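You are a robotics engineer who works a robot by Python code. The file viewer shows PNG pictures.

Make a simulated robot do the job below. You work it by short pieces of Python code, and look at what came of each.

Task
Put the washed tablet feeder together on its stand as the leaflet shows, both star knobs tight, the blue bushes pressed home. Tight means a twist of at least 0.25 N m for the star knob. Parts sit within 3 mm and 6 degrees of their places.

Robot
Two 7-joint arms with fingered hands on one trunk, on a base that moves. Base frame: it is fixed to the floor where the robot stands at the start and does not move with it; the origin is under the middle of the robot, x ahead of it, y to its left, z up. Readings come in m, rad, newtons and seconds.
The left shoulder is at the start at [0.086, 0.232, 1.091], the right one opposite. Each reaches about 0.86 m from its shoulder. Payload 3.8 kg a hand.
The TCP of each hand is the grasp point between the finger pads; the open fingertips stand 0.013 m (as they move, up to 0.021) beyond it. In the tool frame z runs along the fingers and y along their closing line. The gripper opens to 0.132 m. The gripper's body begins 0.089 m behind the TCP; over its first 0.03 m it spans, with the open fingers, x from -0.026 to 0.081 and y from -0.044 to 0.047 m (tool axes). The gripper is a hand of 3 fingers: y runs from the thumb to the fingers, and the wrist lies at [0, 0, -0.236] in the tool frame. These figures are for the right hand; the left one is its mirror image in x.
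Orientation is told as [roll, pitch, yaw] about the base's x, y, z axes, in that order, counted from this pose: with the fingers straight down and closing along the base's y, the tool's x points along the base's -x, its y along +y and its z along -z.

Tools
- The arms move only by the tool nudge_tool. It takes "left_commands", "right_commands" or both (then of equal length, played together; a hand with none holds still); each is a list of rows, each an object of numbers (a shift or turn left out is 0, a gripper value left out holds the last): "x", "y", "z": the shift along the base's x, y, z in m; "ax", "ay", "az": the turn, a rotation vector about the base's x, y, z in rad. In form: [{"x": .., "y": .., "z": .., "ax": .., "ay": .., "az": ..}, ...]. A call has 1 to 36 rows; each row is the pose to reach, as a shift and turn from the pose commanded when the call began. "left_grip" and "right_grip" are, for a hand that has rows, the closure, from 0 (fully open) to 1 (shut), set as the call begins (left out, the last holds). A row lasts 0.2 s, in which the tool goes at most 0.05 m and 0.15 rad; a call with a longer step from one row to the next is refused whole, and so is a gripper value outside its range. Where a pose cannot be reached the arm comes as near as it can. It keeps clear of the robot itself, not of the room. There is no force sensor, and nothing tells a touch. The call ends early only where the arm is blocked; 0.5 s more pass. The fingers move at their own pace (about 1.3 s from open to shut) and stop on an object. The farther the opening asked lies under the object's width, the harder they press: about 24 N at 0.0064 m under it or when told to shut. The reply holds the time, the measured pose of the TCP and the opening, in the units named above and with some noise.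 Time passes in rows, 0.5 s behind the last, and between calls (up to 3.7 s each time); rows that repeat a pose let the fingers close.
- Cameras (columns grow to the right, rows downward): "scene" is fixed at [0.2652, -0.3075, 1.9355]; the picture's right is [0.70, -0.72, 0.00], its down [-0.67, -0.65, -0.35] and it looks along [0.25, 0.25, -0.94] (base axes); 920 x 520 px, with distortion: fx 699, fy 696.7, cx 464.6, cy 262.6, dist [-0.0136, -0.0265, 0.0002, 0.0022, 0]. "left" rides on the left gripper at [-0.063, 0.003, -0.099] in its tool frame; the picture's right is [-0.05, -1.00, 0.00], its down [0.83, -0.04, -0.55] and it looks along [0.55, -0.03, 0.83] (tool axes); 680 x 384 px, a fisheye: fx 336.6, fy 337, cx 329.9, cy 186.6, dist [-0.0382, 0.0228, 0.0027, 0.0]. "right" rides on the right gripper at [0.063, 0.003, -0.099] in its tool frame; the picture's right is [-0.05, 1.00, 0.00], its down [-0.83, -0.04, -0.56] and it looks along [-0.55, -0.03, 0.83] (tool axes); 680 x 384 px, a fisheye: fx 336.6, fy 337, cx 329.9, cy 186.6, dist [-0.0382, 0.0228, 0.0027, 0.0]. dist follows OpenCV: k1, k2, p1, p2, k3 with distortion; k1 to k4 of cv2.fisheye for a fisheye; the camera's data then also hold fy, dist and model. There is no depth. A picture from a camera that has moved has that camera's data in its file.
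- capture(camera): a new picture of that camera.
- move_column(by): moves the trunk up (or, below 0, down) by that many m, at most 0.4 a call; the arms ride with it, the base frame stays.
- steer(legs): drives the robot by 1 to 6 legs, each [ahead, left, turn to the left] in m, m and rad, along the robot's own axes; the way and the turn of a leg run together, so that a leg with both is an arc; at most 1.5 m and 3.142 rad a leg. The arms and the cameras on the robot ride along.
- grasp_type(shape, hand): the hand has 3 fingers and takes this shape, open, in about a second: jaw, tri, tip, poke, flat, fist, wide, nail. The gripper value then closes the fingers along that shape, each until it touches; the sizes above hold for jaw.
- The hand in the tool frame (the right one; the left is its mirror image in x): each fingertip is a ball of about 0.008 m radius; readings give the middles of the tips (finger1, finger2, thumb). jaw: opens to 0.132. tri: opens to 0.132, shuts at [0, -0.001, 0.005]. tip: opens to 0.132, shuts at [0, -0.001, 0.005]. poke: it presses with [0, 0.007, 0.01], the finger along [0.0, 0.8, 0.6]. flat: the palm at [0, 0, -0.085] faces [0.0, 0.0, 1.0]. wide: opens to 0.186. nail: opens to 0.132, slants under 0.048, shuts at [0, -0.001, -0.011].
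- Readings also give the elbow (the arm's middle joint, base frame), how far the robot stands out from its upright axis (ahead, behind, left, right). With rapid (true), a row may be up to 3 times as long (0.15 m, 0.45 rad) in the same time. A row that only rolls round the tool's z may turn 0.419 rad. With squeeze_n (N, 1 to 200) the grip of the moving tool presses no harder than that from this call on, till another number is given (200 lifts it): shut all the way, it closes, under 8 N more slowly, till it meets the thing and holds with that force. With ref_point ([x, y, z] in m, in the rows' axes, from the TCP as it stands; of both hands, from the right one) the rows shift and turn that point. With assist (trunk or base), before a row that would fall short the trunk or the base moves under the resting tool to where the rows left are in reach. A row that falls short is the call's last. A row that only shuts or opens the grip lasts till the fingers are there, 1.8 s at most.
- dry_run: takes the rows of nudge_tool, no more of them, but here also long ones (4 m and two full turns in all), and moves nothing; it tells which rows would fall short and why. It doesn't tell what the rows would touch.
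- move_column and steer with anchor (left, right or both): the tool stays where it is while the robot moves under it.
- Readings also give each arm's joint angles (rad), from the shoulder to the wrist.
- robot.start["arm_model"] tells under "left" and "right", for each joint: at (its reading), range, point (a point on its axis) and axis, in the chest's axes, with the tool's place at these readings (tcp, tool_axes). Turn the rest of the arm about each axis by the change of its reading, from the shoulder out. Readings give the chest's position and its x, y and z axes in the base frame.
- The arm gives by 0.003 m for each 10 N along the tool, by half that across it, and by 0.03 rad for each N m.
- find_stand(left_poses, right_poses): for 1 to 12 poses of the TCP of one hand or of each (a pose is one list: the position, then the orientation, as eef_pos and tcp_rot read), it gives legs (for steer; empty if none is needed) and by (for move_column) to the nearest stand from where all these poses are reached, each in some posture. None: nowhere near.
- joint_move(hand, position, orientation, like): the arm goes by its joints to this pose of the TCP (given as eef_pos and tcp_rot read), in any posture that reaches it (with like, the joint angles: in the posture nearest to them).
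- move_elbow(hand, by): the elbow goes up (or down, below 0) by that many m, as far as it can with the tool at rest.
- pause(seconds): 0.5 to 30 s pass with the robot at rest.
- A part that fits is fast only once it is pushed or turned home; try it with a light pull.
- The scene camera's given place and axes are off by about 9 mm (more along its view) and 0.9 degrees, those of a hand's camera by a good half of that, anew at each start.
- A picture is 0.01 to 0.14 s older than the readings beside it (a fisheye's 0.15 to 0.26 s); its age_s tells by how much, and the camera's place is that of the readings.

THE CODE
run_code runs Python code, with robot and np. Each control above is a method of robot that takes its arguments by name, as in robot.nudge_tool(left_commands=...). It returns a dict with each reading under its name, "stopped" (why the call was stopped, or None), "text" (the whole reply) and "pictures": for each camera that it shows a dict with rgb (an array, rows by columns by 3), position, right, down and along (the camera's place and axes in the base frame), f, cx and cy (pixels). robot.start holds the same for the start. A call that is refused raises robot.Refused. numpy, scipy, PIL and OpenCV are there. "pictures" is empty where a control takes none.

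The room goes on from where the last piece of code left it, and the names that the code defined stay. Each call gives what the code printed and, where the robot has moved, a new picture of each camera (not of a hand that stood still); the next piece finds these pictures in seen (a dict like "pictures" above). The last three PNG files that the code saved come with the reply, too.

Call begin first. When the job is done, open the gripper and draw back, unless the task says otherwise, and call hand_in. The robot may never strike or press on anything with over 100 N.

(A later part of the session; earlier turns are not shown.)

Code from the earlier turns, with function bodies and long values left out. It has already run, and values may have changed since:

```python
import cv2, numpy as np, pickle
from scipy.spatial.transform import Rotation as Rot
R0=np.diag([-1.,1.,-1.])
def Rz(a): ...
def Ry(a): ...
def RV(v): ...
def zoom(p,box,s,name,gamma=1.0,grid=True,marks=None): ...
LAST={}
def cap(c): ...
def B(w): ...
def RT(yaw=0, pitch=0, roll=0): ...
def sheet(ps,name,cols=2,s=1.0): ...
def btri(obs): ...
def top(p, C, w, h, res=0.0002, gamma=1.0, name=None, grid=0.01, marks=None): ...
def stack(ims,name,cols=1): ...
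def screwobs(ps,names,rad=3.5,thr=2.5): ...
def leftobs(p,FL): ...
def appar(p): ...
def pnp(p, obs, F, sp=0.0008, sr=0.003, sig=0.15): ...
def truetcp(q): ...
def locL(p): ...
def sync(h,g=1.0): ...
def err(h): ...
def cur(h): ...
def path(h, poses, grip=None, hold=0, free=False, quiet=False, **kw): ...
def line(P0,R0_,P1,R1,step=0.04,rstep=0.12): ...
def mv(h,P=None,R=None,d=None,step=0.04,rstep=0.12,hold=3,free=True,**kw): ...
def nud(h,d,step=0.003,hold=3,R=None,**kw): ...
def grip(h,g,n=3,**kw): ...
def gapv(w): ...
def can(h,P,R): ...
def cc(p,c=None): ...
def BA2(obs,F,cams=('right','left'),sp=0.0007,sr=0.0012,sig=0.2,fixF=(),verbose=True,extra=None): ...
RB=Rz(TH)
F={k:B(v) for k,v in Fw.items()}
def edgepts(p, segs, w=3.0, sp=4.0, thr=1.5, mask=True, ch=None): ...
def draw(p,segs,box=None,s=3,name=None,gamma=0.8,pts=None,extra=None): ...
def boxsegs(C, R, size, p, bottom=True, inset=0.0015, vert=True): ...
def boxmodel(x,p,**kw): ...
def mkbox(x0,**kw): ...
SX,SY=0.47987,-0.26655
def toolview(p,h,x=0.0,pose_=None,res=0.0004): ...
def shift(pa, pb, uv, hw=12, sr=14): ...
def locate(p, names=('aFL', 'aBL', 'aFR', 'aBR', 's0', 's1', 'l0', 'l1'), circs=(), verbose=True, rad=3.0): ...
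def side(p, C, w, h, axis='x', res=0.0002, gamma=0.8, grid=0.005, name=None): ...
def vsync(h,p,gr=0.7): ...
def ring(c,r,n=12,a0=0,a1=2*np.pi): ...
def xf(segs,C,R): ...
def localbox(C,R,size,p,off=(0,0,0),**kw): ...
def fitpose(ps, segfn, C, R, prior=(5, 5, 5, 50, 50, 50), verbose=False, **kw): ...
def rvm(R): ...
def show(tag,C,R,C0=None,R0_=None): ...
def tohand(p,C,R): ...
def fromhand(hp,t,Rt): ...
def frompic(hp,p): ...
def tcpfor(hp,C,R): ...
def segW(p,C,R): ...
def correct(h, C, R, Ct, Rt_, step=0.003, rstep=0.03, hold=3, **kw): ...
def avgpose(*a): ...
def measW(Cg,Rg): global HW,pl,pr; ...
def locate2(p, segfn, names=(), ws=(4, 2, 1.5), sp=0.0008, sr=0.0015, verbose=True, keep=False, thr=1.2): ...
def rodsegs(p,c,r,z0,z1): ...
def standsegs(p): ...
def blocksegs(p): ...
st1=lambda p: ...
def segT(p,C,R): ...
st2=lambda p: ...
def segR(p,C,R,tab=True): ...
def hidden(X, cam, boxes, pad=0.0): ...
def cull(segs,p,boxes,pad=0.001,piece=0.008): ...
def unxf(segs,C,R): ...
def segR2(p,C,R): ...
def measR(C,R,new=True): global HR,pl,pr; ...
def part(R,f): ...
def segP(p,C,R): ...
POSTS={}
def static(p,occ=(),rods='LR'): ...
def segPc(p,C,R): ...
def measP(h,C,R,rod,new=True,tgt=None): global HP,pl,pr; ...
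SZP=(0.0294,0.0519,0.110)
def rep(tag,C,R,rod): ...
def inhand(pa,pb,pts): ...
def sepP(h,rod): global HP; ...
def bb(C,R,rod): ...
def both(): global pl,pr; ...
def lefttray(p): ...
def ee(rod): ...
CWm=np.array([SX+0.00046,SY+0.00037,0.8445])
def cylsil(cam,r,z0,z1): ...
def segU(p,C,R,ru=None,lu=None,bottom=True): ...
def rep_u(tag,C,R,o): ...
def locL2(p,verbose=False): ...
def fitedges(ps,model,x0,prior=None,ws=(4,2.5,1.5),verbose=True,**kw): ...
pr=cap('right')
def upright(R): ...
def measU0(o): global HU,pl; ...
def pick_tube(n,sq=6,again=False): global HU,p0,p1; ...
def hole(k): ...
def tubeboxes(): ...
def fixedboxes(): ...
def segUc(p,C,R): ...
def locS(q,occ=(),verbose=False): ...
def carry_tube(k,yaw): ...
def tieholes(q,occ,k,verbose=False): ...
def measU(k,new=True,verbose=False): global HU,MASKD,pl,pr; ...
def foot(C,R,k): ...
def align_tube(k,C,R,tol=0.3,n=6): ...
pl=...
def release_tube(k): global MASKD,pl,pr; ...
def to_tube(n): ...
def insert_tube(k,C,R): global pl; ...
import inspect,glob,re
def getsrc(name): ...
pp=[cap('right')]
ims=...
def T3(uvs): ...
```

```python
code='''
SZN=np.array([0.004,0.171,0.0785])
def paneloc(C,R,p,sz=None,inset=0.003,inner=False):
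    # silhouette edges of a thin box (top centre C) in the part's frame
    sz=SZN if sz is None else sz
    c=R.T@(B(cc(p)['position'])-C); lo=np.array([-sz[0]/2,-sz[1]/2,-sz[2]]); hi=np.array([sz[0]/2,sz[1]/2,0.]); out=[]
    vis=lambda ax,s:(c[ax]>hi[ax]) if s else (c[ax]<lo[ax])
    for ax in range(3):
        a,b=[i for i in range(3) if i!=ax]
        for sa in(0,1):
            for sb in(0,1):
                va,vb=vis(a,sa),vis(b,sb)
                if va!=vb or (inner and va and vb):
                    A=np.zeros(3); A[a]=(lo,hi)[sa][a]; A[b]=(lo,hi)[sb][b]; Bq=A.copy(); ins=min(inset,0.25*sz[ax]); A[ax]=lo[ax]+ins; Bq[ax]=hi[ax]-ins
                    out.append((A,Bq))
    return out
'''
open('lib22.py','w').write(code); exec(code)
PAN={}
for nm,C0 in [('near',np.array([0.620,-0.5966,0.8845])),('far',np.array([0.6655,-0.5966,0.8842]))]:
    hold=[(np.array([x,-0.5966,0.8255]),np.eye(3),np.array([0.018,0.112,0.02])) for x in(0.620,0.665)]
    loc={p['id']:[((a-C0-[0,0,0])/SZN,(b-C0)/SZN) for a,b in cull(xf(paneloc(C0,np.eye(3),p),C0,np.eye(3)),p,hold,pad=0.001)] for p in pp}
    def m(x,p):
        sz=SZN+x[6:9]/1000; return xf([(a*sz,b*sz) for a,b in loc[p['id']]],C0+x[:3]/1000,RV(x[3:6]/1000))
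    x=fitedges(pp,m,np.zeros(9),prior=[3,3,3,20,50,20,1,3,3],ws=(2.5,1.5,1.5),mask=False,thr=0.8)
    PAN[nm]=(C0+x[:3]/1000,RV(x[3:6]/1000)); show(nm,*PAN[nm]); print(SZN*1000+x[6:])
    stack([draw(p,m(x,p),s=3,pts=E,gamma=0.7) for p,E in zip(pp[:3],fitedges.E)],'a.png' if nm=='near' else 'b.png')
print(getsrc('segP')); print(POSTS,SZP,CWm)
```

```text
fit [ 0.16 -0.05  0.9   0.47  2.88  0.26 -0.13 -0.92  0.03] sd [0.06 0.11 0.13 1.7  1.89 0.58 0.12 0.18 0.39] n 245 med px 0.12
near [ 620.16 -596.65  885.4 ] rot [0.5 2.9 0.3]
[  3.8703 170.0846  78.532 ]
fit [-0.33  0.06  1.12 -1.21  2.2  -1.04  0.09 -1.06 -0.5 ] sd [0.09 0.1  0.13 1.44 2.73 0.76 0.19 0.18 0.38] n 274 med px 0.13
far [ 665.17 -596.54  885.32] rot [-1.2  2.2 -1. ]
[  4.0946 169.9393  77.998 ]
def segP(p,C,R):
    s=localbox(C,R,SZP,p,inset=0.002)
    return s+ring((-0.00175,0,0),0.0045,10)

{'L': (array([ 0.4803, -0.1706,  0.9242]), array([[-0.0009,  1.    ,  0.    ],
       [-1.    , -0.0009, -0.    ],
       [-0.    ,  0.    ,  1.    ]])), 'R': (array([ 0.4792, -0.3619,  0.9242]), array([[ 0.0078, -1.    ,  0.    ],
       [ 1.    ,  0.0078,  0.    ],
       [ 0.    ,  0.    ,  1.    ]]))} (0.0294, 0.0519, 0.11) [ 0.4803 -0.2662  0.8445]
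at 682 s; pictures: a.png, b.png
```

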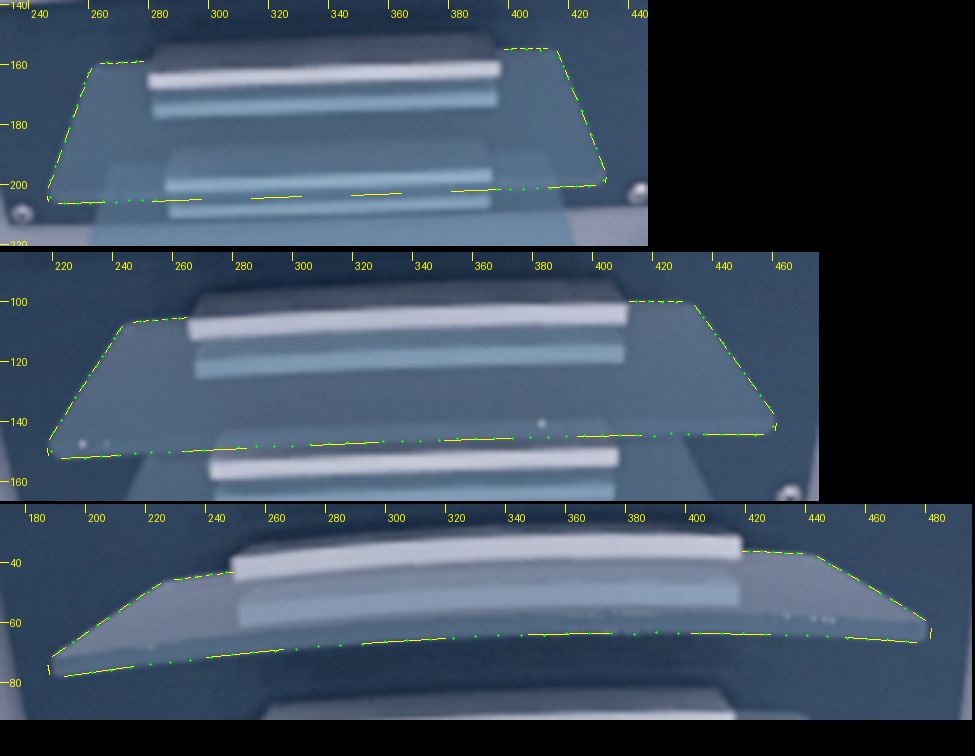

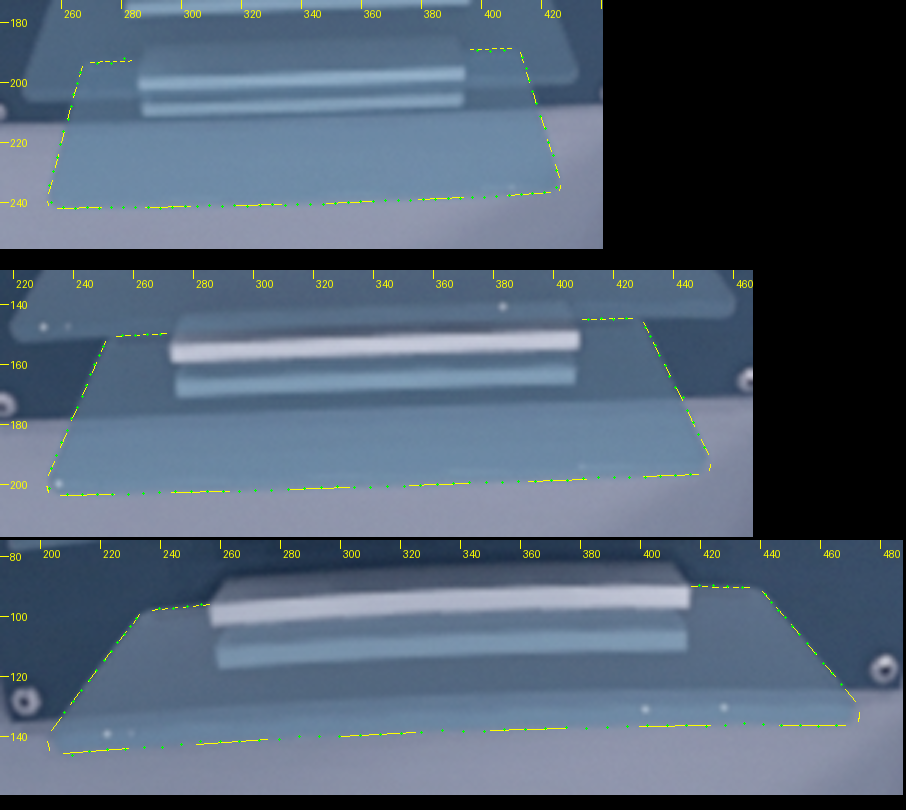

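```python
SZN=np.array([0.004,0.170,0.079])
pg=[]
grip('left',0.0,n=1,quiet=True)
for Pq,Rq in [((0.48,-0.22,1.03),RT(np.pi/2,0)),((0.48,-0.255,0.965),RT(np.pi/2,0)),((0.48,-0.32,0.965),RT(np.pi/2,0)),((0.48,-0.39,0.972),RT(np.pi/2,0))]:
    if can('left',Pq,Rq):
        mv('left',Pq,Rq); pg.append(locS(cap('left'),verbose=True))
ims=[]
for p in pg[:3]: ims.append(top(p,np.array([SX,-0.178,0.9242]),0.05,0.07,0.00015,None))
for p in pg[1:]: ims.append(top(p,np.array([SX,-0.355,0.9242]),0.05,0.07,0.00015,None))
stack(ims,'a.png',3)
```

```text
left cmd [ 479.6 -219.5 1030.2] err [-2.   2.6  0.8] [-4.  6.  4.] gap 0.1306 t 685.5
loc 402 n 206 2 [ 0.2 -0.5 -0.9  0.4  1.3 -0.3] med px 0.22
left cmd [ 479.9 -254.7  965.1] err [-0.3  1.3  0.6] [-4.  6.  4.] gap 0.1306 t 686.6
loc 403 n 192 2 [-0.8 -0.3 -0.5  0.4 -0.3 -0.5] med px 0.21
left cmd [ 480.  -319.8  965.4] err [-0.1  0.8  1.8] [-1. -1. -6.] gap 0.1306 t 687.8
loc 404 n 323 2 [ 0.4  0.8 -0.2  1.5  2.1 -0.2] med px 0.19
left cmd [ 480.  -390.2  972.3] err [-0.2 -0.8  1.7] [-1. -1. -6.] gap 0.1306 t 688.9
loc 405 n 310 1 [-0.6 -1.  -0.7  0.7  0.8  0.3] med px 0.21
Traceback (most recent call last):
  File "code101", line 8, in <module>
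    for p in pg[:3]: ims.append(top(p,np.array([SX,-0.178,0.9242]),0.05,0.07,0.00015,None))
                                ~~~^^^^^^^^^^^^^^^^^^^^^^^^^^^^^^^^^^^^^^^^^^^^^^^^^^^^^^^
TypeError: unsupported operand type(s) for ** or pow(): 'float' and 'NoneType'
at 689 s; pictures: scene, left
```

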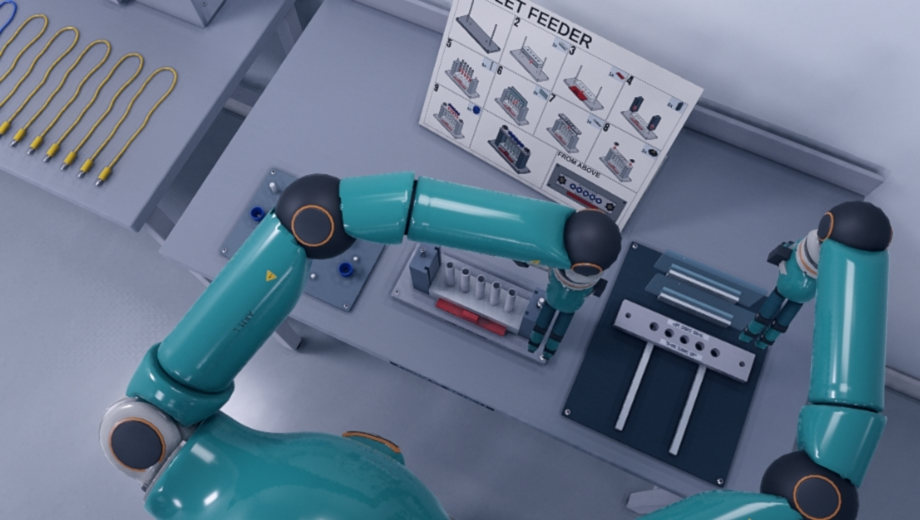

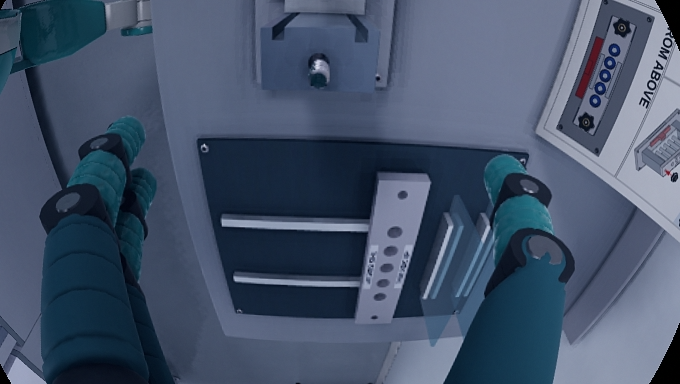

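```python
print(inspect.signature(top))
ims=[]
for p in pg[:3]: ims.append(top(p,np.array([SX,-0.178,0.9242]),0.05,0.07,res=0.00012,gamma=0.7,grid=0.005))
for p in pg[1:]: ims.append(top(p,np.array([SX,-0.355,0.9242]),0.05,0.07,res=0.00012,gamma=0.7,grid=0.005))
stack(ims,'a.png',3)
sheet(pg,'b.png')
```

```text
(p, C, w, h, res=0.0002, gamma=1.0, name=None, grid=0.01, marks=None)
at 689 s; pictures: a.png, b.png
```

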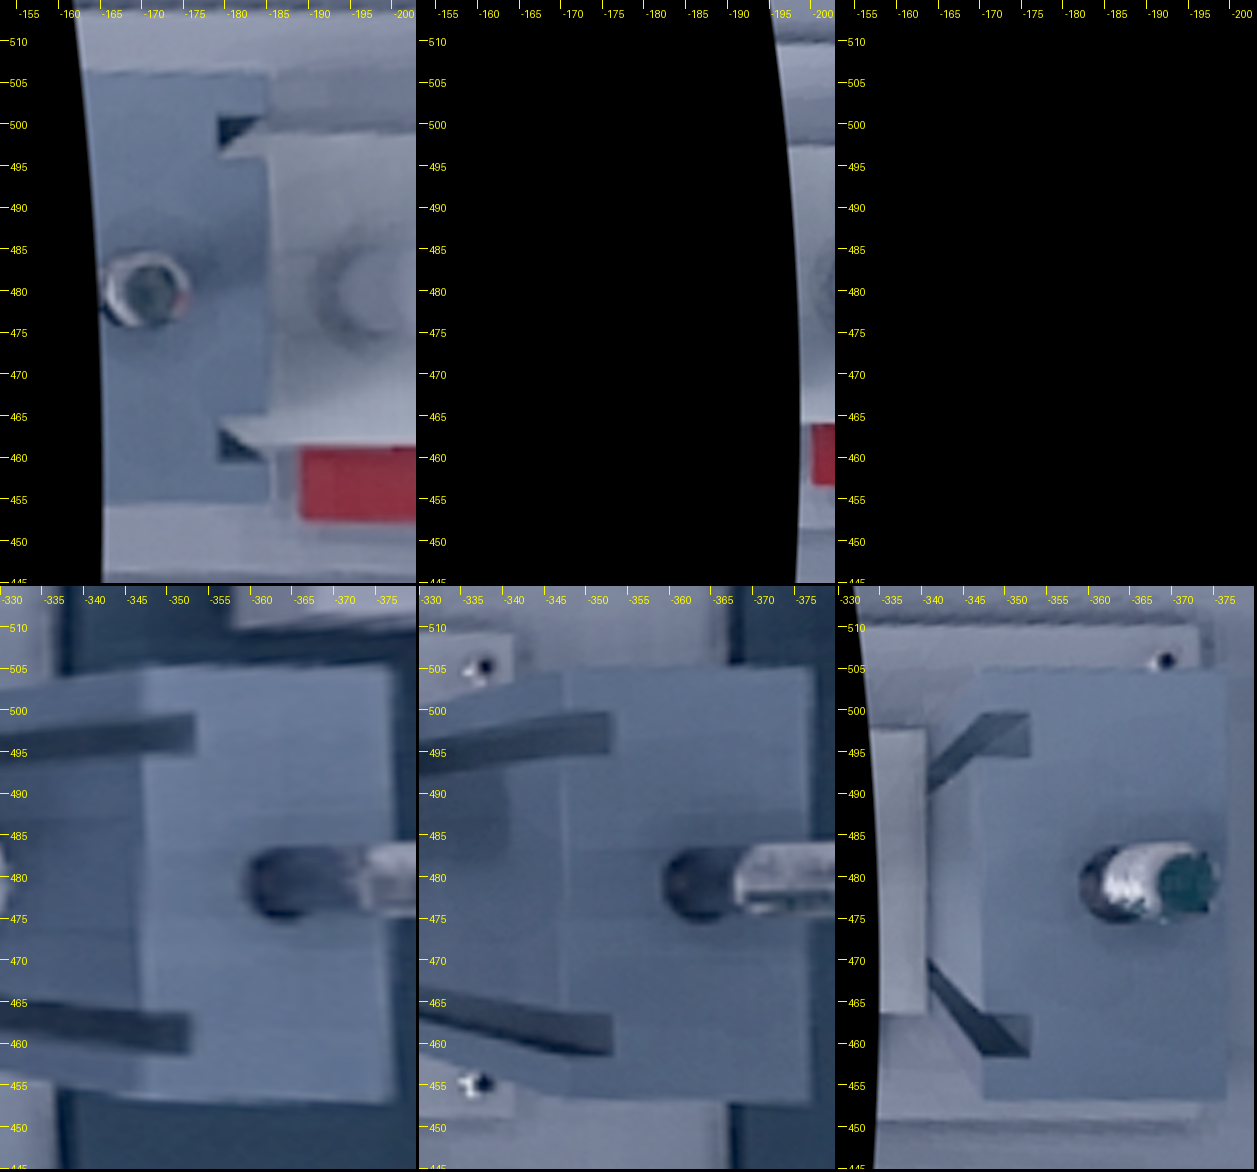

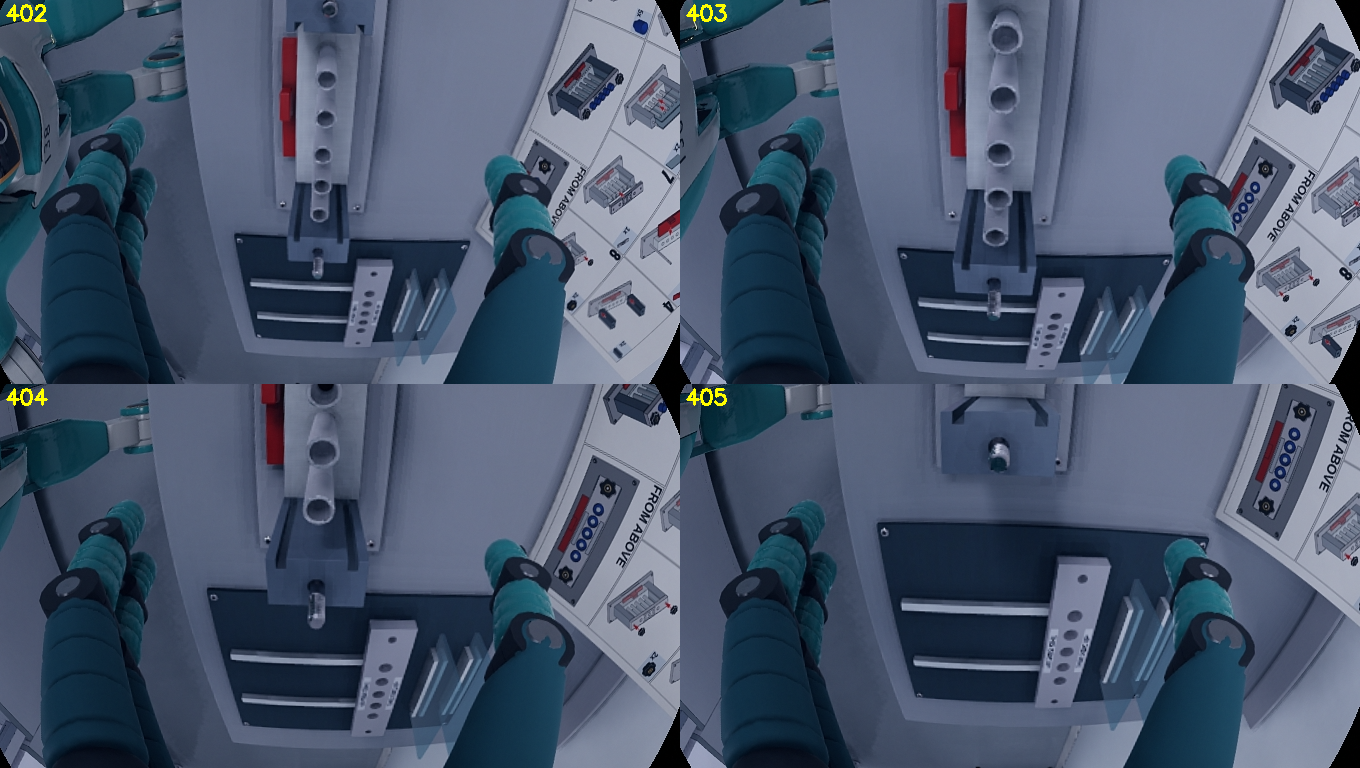

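```python
GRV={'front':(np.array([0.4623,-0.1792]),np.array([0.4611,-0.3532])),'back':(np.array([0.4984,-0.1792]),np.array([0.4970,-0.3532]))}
mv('left',(None,None,1.04)); mv('left',(0.44,-0.10,1.04))
def tcp_above(h,Pt,R,loc,n=2):
    # go to Pt and correct by the own camera
    mv(h,Pt,R,quiet=True)
    for i in range(n):
        p=loc(cap(h)); vsync(h,p)
        t,Rt=truetcp(cc(p))
        if np.linalg.norm((t-Pt)[:2])<0.0005 and np.linalg.norm(Rot.from_matrix(Rt@R.T).as_rotvec())<0.004: break
        mv(h,Pt,R,free=False,quiet=True)
    return p
locR=lambda p: locate2(p,st2,names=('s0','s1','s2','s3','aFR','aBR'))
Cn,Rn=PAN['near']
mv('right',(0.62,-0.5966,0.95),RT(np.pi/2),grip=gapv(0.022))
p=tcp_above('right',Cn+[0.0002,0,0.022],RT(np.pi/2),locR,n=3)
print(LAST['right_fingertips'])
draw(p,xf(paneloc(Cn,Rn,p),Cn,Rn),box=(200,0,480,384),s=3,name='a.png',gamma=0.7)
```

```text
OFF by [ 1.9591 -1.8135  3.1   ] [-0.8022 -0.7978 -4.4767]
left cmd [ 481.9 -392.  1043.1] err [ 2.  -1.8  3.1] [-1. -1. -4.] gap 0.1306 t 689.9
left cmd [ 439.8 -100.  1039.4] err [-1.1  0.1 -2.8] [0. 0. 0.] gap 0.1306 t 692.3
right cmd [ 619.8 -596.2  949.9] err [-0.8  2.1 -0.3] [ 2. -1.  1.] gap 0.0539 t 693.8
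loc 406 n 117 0 [-0.5  0.6 -0.7 -0.1 -0.2 -0.1] med px 0.2
  vision TCP [ 618.9 -597.3  908.8] cmd off [-1.3 -0.8  1.2] [ 1.2 -0.   1.2]
loc 407 n 123 0 [-0.   0.1 -1.  -0.   0.3 -0.2] med px 0.25
  vision TCP [ 621.2 -597.   906.9] cmd off [ 0.8 -0.3 -0.5] [ 0.6 -0.7  2.5]
loc 408 n 122 0 [-0.3 -0.4 -0.9  0.5  0.4 -0.7] med px 0.21
  vision TCP [ 620.2 -597.1  908.3] cmd off [-0.2 -0.4  0.9] [ 2.  -0.6 -7.4]
[[0.0115, 0.0194, 0.0049], [-0.0124, 0.0182, 0.005], [0.0001, -0.0201, 0.0046]]
at 698 s; pictures: scene, right, left, a.png
```

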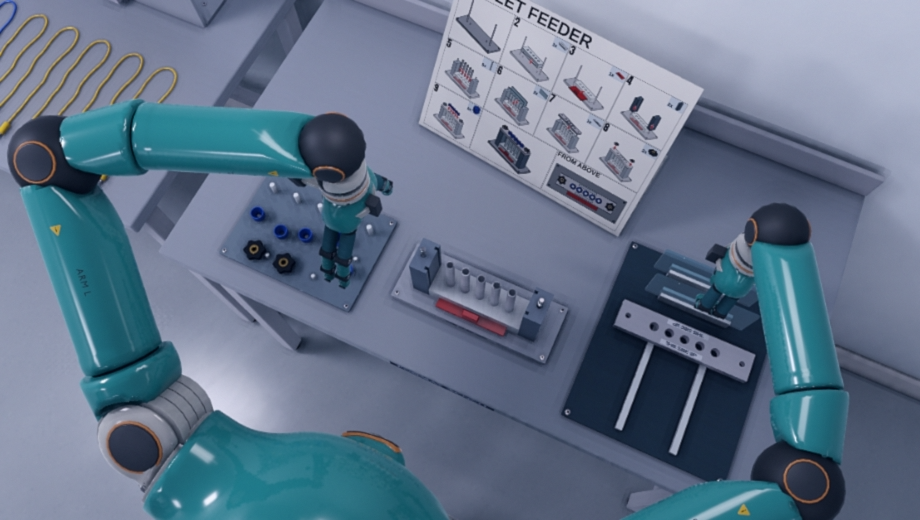

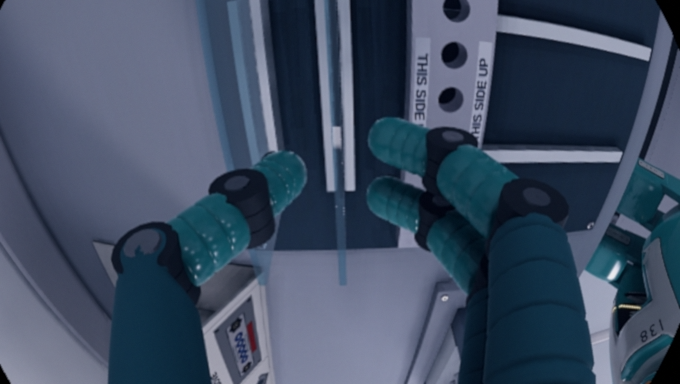

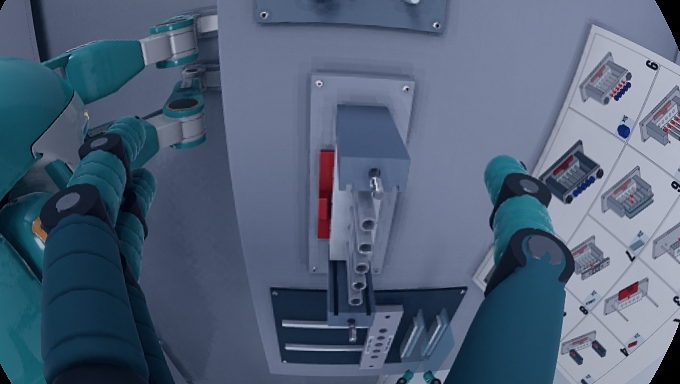

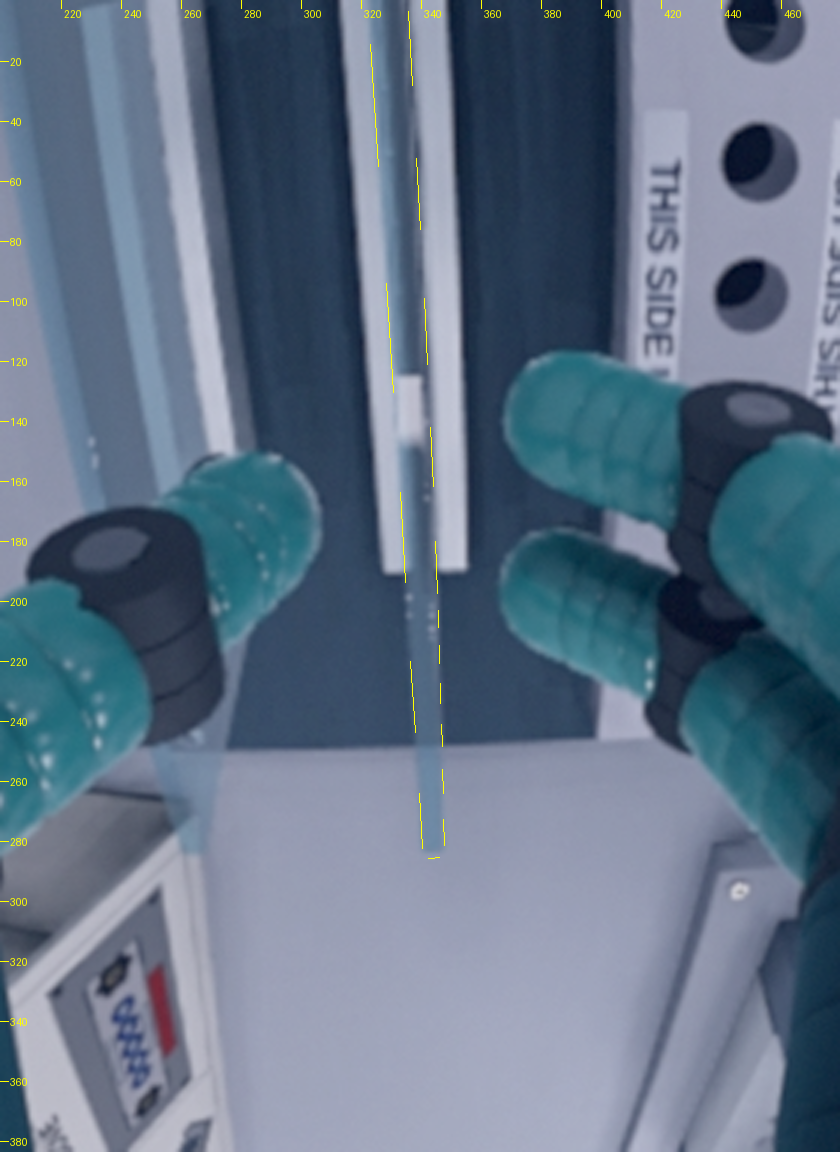

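```python
grip('right',gapv(0.014),n=2,quiet=True)
mv('right',Cn+[0.0002,0,-0.0008],RT(np.pi/2),step=0.008,free=False)
p0=locR(cap('right')); t,Rt=truetcp(cc(p0)); print((t*1000).round(1),rvm(RB.T@Rt@RT(np.pi/2).T@RB))
zoom(p0,(240,60,440,300),4,'a.png',gamma=0.7)
```

```text
right cmd [ 620.4 -596.6  884.6] err [ 0.6  1.6 -1.5] [1. 1. 1.] gap 0.0129 t 700.2
loc 409 n 114 1 [ 0.2 -1.  -1.3  0.9  0.5 -0.1] med px 0.2
[ 621.7 -595.9  884.3] [1.5 0.2 1.8]
at 700 s; pictures: scene, right, a.png
```

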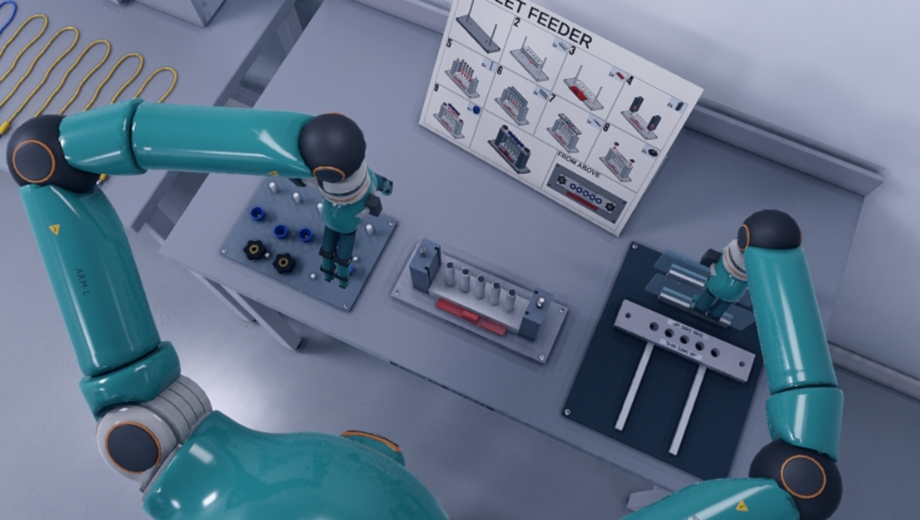

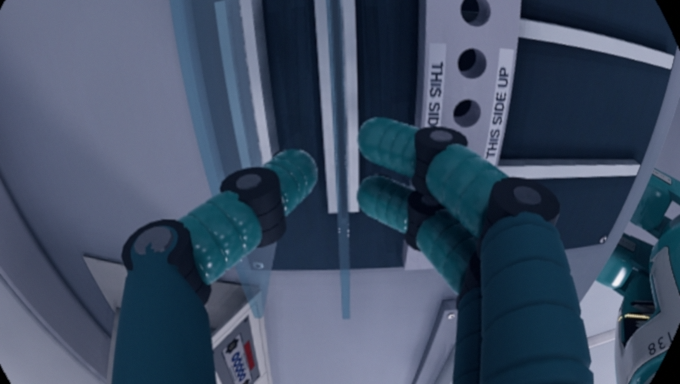

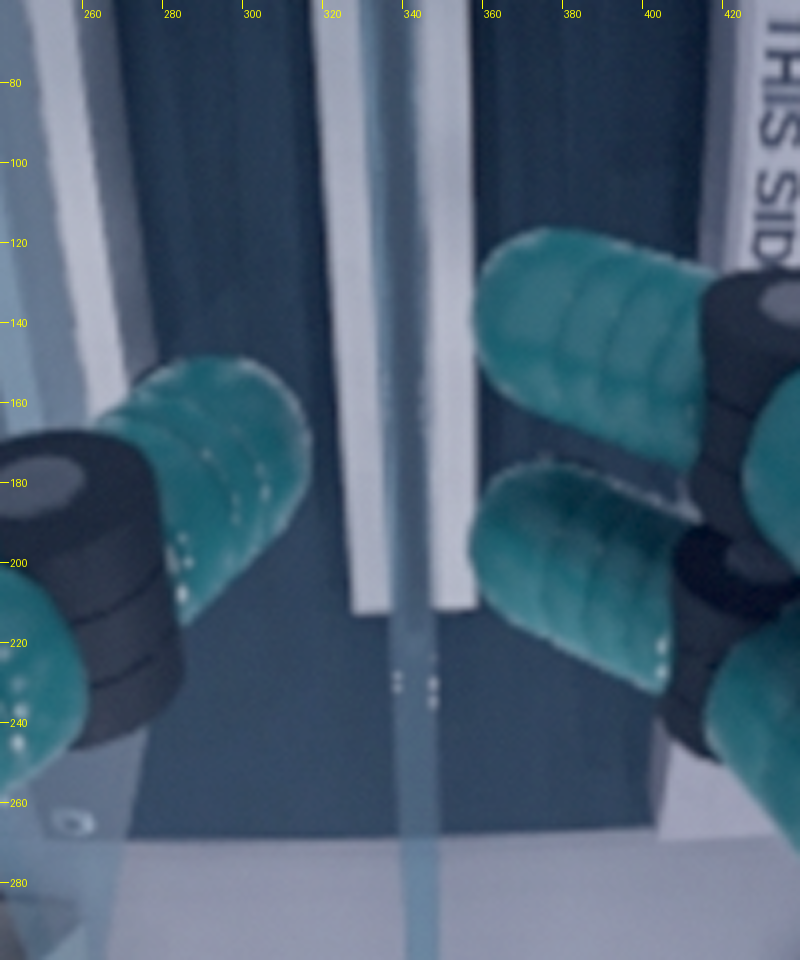

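```python
nud('right',(-1.2,-0.4,0))
p0=locR(cap('right')); t,Rt=truetcp(cc(p0)); print((t*1000).round(1))
grip('right',1.0,n=5,squeeze_n=14)
p1=locR(cap('right')); print(LAST['right_fingertips'])
nud('right',(0,0,6),step=0.002)
p2=locR(cap('right'))
nud('right',(0,0,30),step=0.006)
p3=locR(cap('right'))
stack([zoom(p,(270,20,410,340),3,None,gamma=0.7) for p in(p0,p1,p2,p3)],'a.png',4)
```

```text
right cmd [ 619.2 -597.   884.6] err [2. 1. 0.] [1. 0. 1.] gap 0.0129 t 701.1
loc 410 n 119 0 [ 0.5  0.1 -1.1 -0.3  1.  -0.5] med px 0.18
[ 620.4 -596.5  884.7]
right cmd [ 619.2 -597.   884.6] err [ 1.9  1.  -0.2] [1. 1. 1.] gap 0.0 t 702.7
loc 411 n 112 1 [ 0.6  0.1 -1.   0.   1.1 -0.8] med px 0.2
[[0.0127, 0.0069, 0.005], [-0.0114, 0.0073, 0.0047], [0.0004, -0.0093, 0.0036]]
right cmd [ 619.2 -597.   890.6] err [ 0.5  1.5 -2.3] [1. 0. 1.] gap 0.0 t 704.0
loc 412 n 112 2 [ 0.2  0.3 -0.7 -0.2  0.7 -0.3] med px 0.21
right cmd [ 619.2 -597.   920.6] err [ 1.1  0.4 -0.3] [1. 0. 1.] gap 0.0 t 705.7
loc 413 n 122 0 [ 0.   0.3 -0.   0.3  0.1 -0.2] med px 0.18
at 706 s; pictures: scene, right, a.png
```

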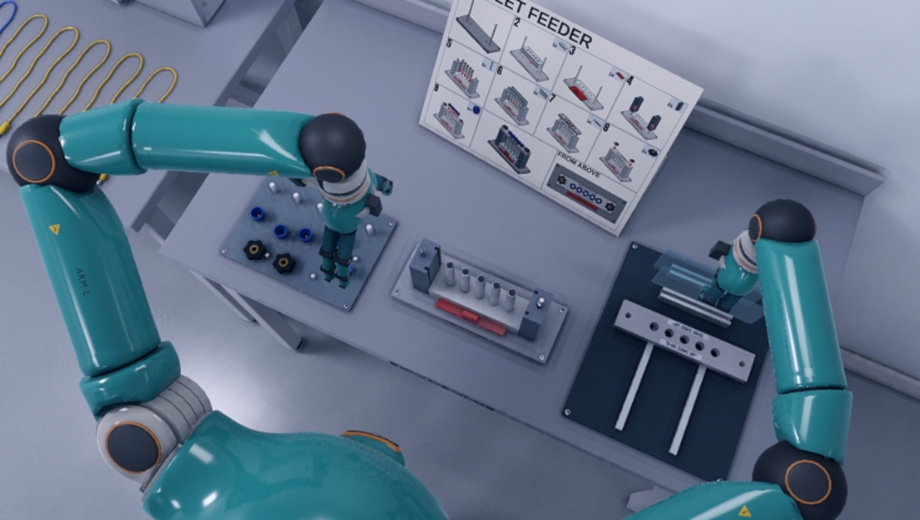

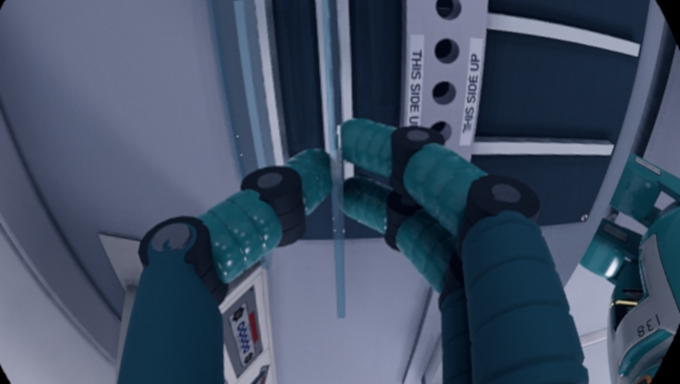

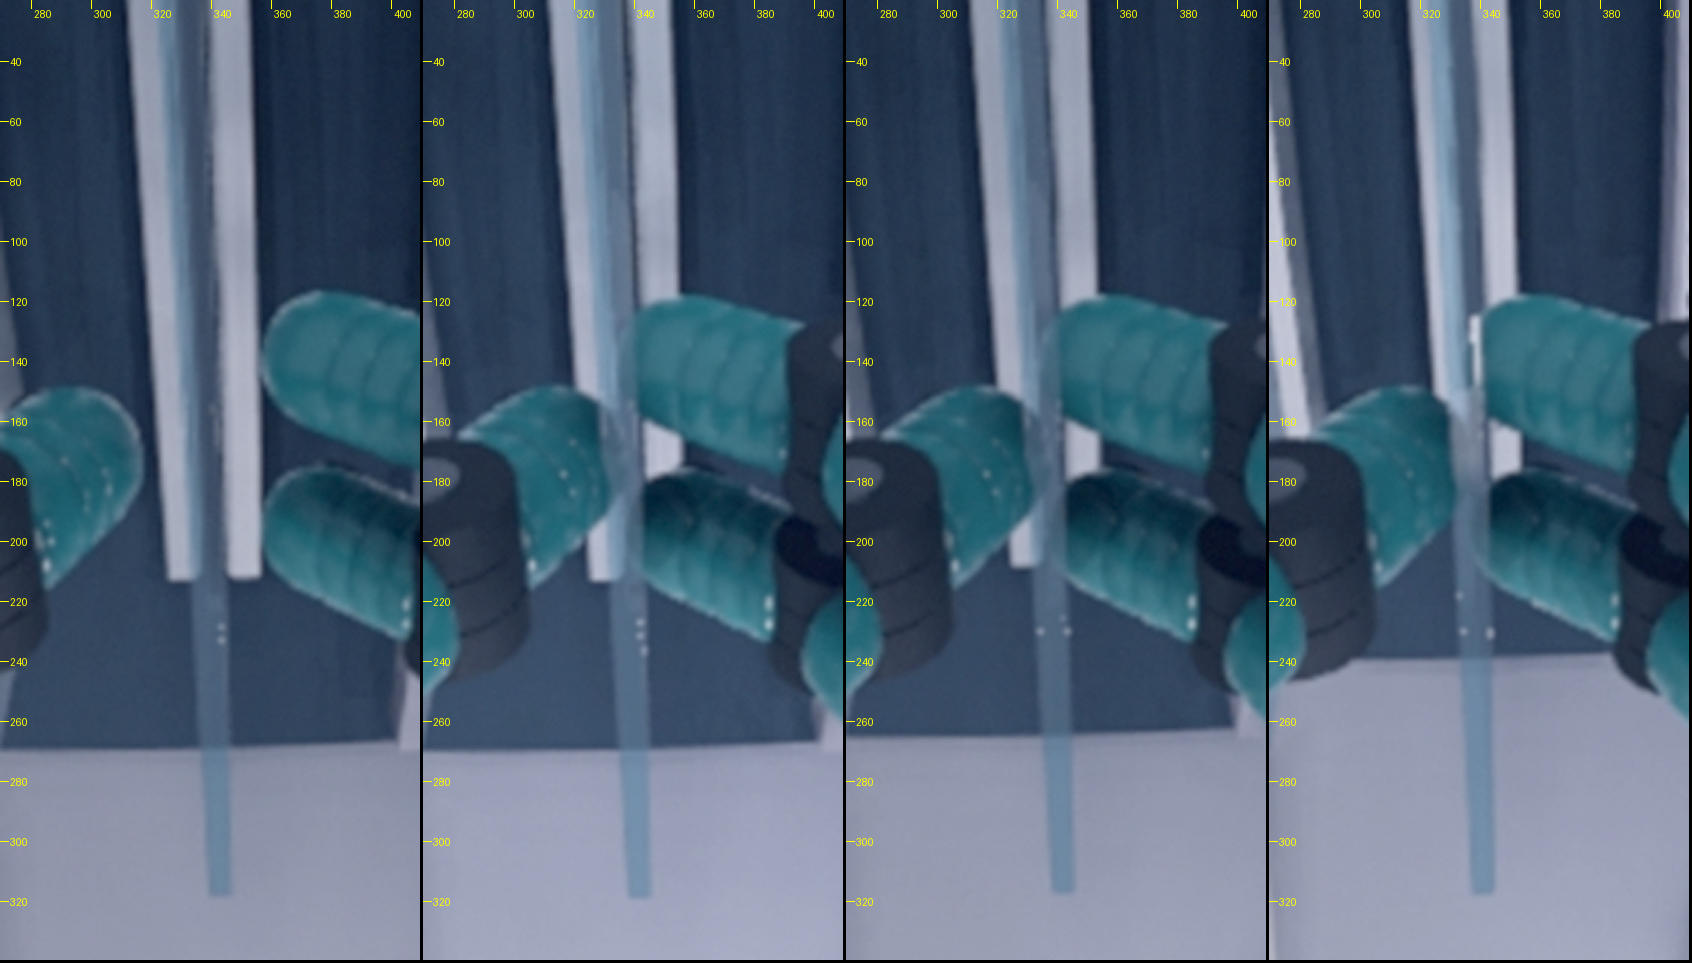

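```python
HN=tohand(p1,Cn,Rn); print(HN[0]*1000)
mv('right',(None,None,1.05),step=0.025)
mv('left',(0.40,-0.12,1.0),RB@Rz(2.1)@Ry(0.6)@R0)
mv('right',(0.4977,-0.2662,1.05),RT(np.pi/2-0.0077),step=0.025)
mv('right',(None,None,1.02),step=0.015)
both()
locS(pl,verbose=True); locS(pr,verbose=True)
C,R=frompic(HN,pr)
stack([draw(q,xf(paneloc(C,R,q),C,R),s=3,gamma=0.7) for q in(pl,pr)],'a.png',2)
```

```text
[ 0.2113  0.0158 -1.0299]
right cmd [ 619.5 -596.6 1049.7] err [ 1.9  2.1 -1.7] [1. 0. 1.] gap 0.0 t 707.6
left cmd [ 400.1 -119.8  999.6] err [ 0.6  0.8 -1.9] [-4.  5.  5.] gap 0.1306 t 709.7
right cmd [ 497.9 -266.2 1050. ] err [1.2 0.  0.1] [-0. -2. -1.] gap 0.0 t 713.6
right cmd [ 497.9 -266.  1019.7] err [-0.2  0.9 -1.4] [-0. -2. -1.] gap 0.0 t 714.9
loc 414 n 251 2 [-0.1  0.2 -0.1 -0.8 -0.4  0.5] med px 0.18
loc 415 n 92 0 [ 0.9  0.9 -0.7 -0.7  0.3  1.4] med px 0.26
at 715 s; pictures: scene, right, left, a.png
```

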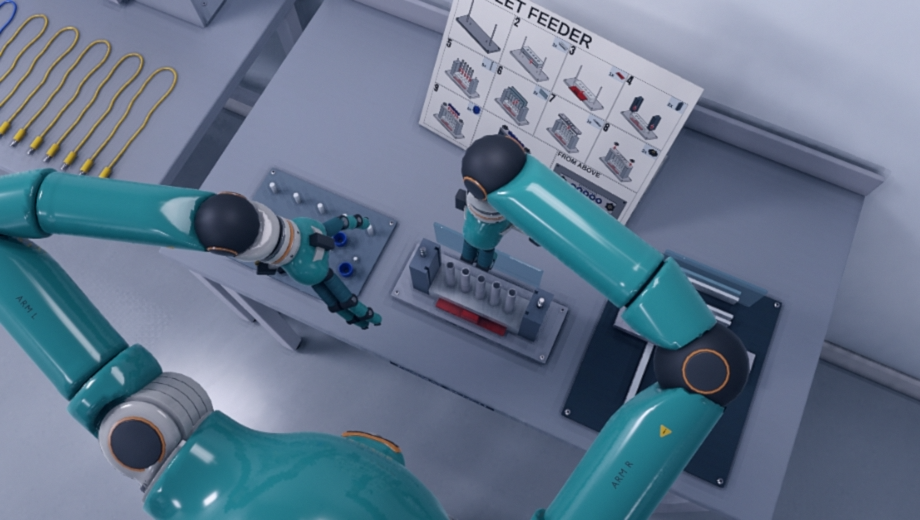

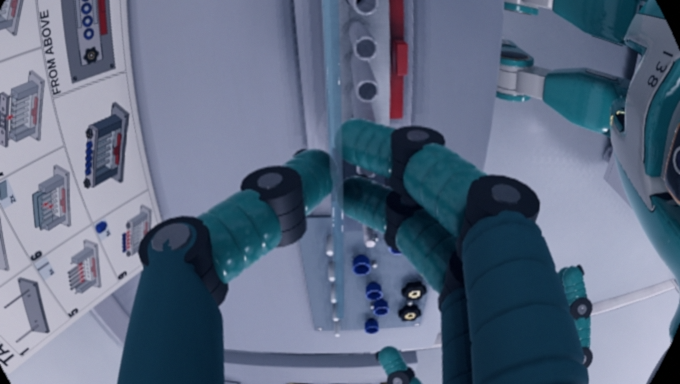

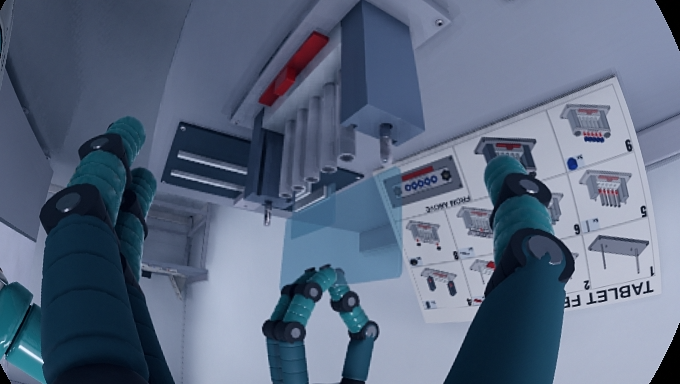

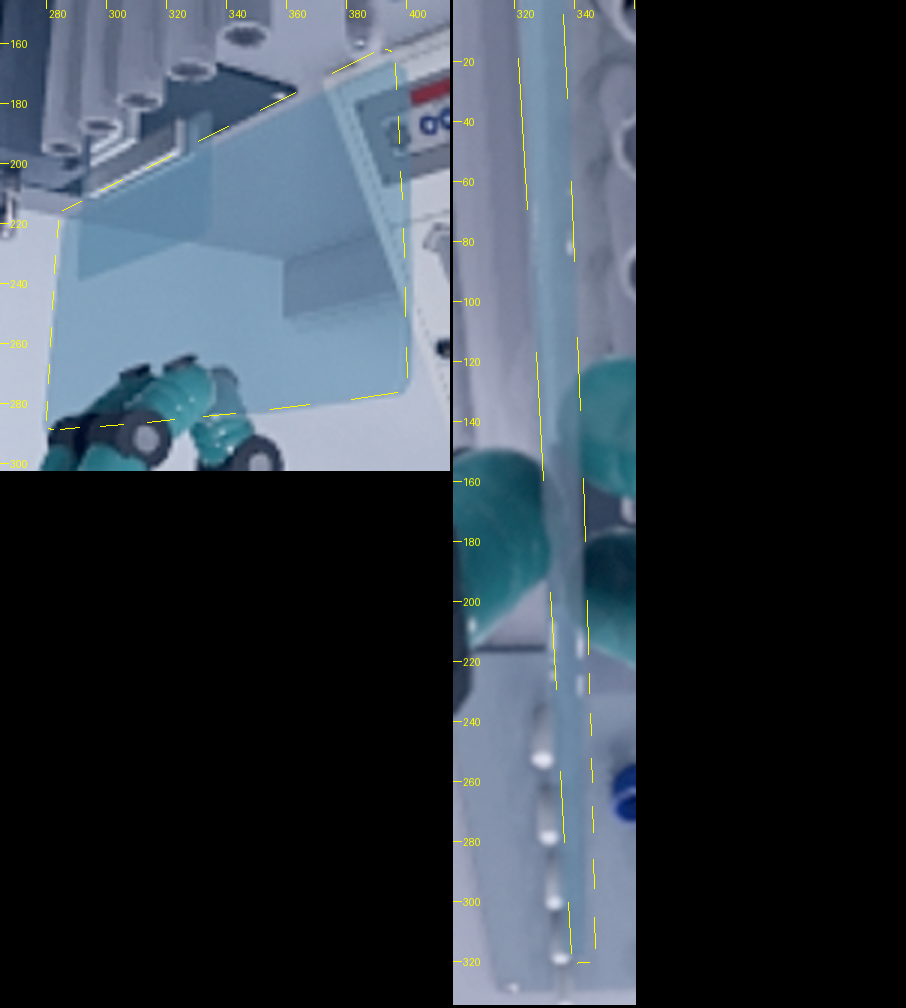

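```python
pa=pl
Rw=RB@Rz(np.pi/2)@Ry(0.5)@R0
print(can('left',(0.495,-0.135,0.975),Rw))
mv('left',(0.47,-0.10,1.0),Rw)
mv('left',(0.492,-0.135,0.975),Rw,step=0.02)
both(); locS(pl,verbose=True); print(B(cc(pl)['position']))
segN=lambda p,C,R: paneloc(C,R,p)
CH=(-1,0.7,0.3)
C,R=fitpose([pa,pl],segN,C,R,prior=(3,3,3,30,50,30),ws=(4,2.5,1.5),mask=False,ch=CH,thr=1.5,verbose=True)
show('pane',C,R)
stack([draw(q,xf(paneloc(C,R,q),C,R),s=4,gamma=0.7,pts=E) for q,E in zip((pa,pl),fitedges.E)],'a.png',2)
```

```text
True
left cmd [469.6 -99.9 999.4] err [-2.1  0.7 -3.1] [-3.  5.  6.] gap 0.1306 t 716.6
left cmd [ 491.6 -134.6  974.7] err [-2.   2.2 -1.7] [-3.  3.  8.] gap 0.1306 t 717.9
loc 416 n 232 1 [-0.1  0.4  0.2 -1.2  0.3 -1.2] med px 0.2
[ 0.4916 -0.0327  1.0312]
fit [ -1.71   4.43   1.29  -6.71 -40.88  12.96] sd [0.13 0.13 0.1  1.65 1.88 0.95] n 99 med px 0.27
pane [ 495.55 -261.27 1022.15] rot [ -7.5 -40.9   4.9]
at 718 s; pictures: scene, left, a.png
```

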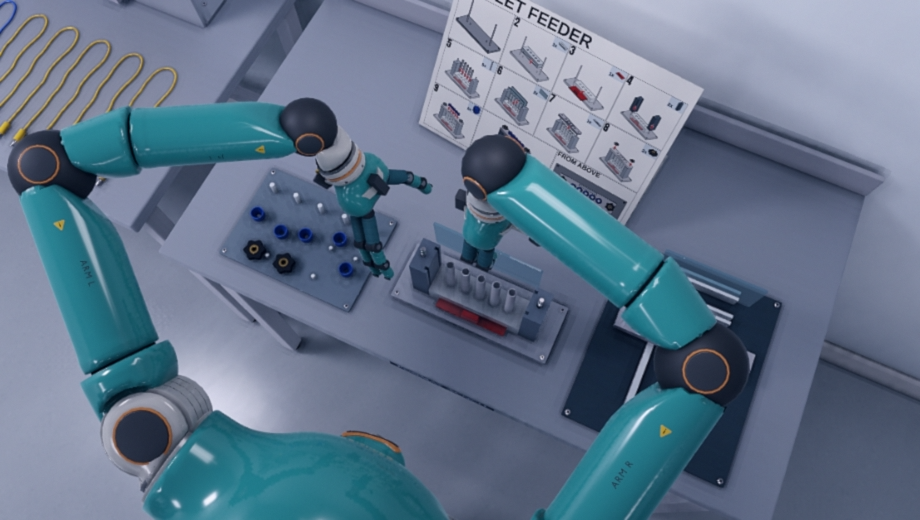

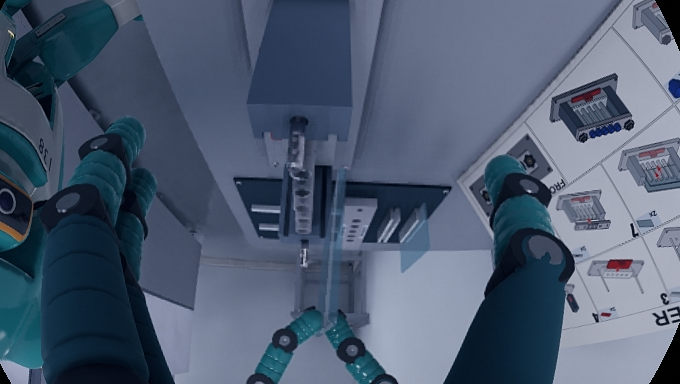

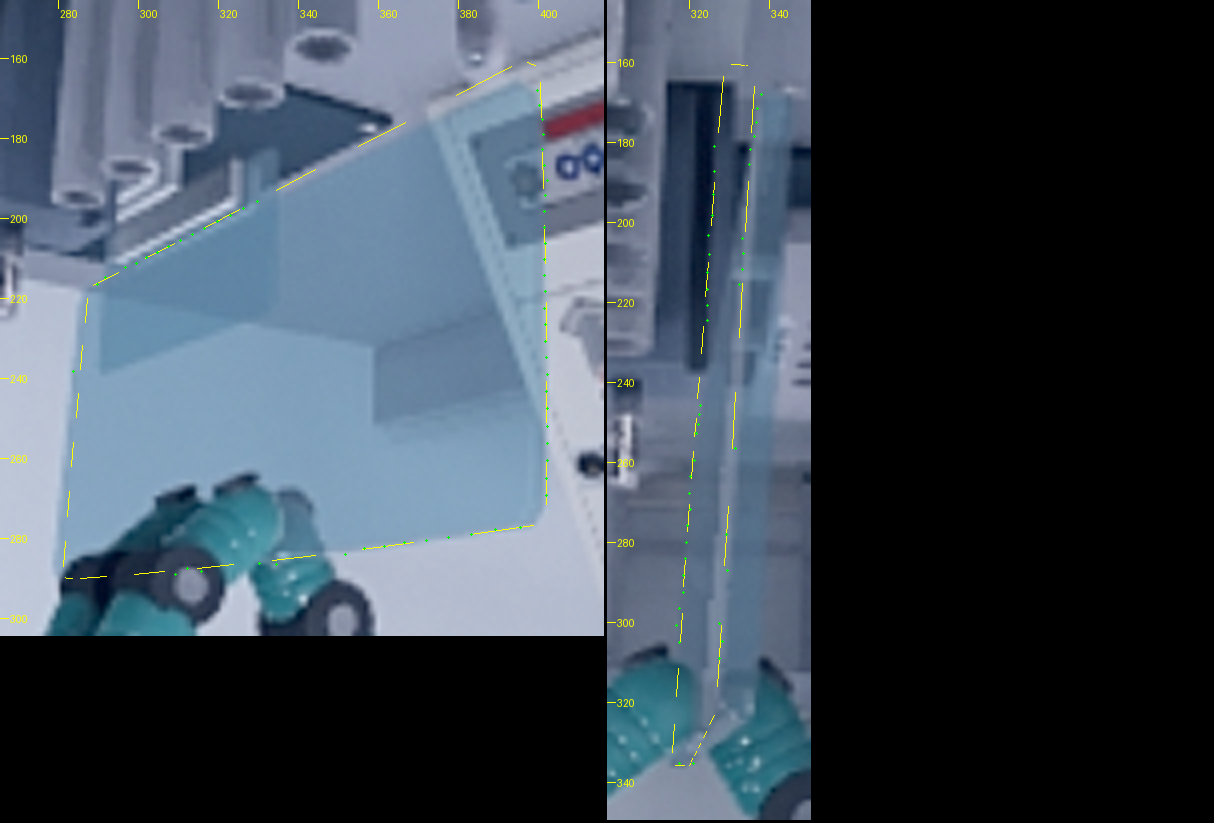

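```python
def tint(p):
    im=p['rgb'].astype(float)+8
    t=np.log(im[...,1]/im[...,0]); q=dict(cc(p)); g=np.clip(t*600+30,0,255).astype(np.uint8)
    q['rgb']=np.dstack([g,g,g]); return q
stack([zoom(pl,(290,120,380,350),4,None,gamma=0.7),zoom(tint(pl),(290,120,380,350),4,None),zoom(tint(pa),(260,120,420,350),4,None)],'a.png',3)
```

```text
at 718 s; pictures: a.png
```

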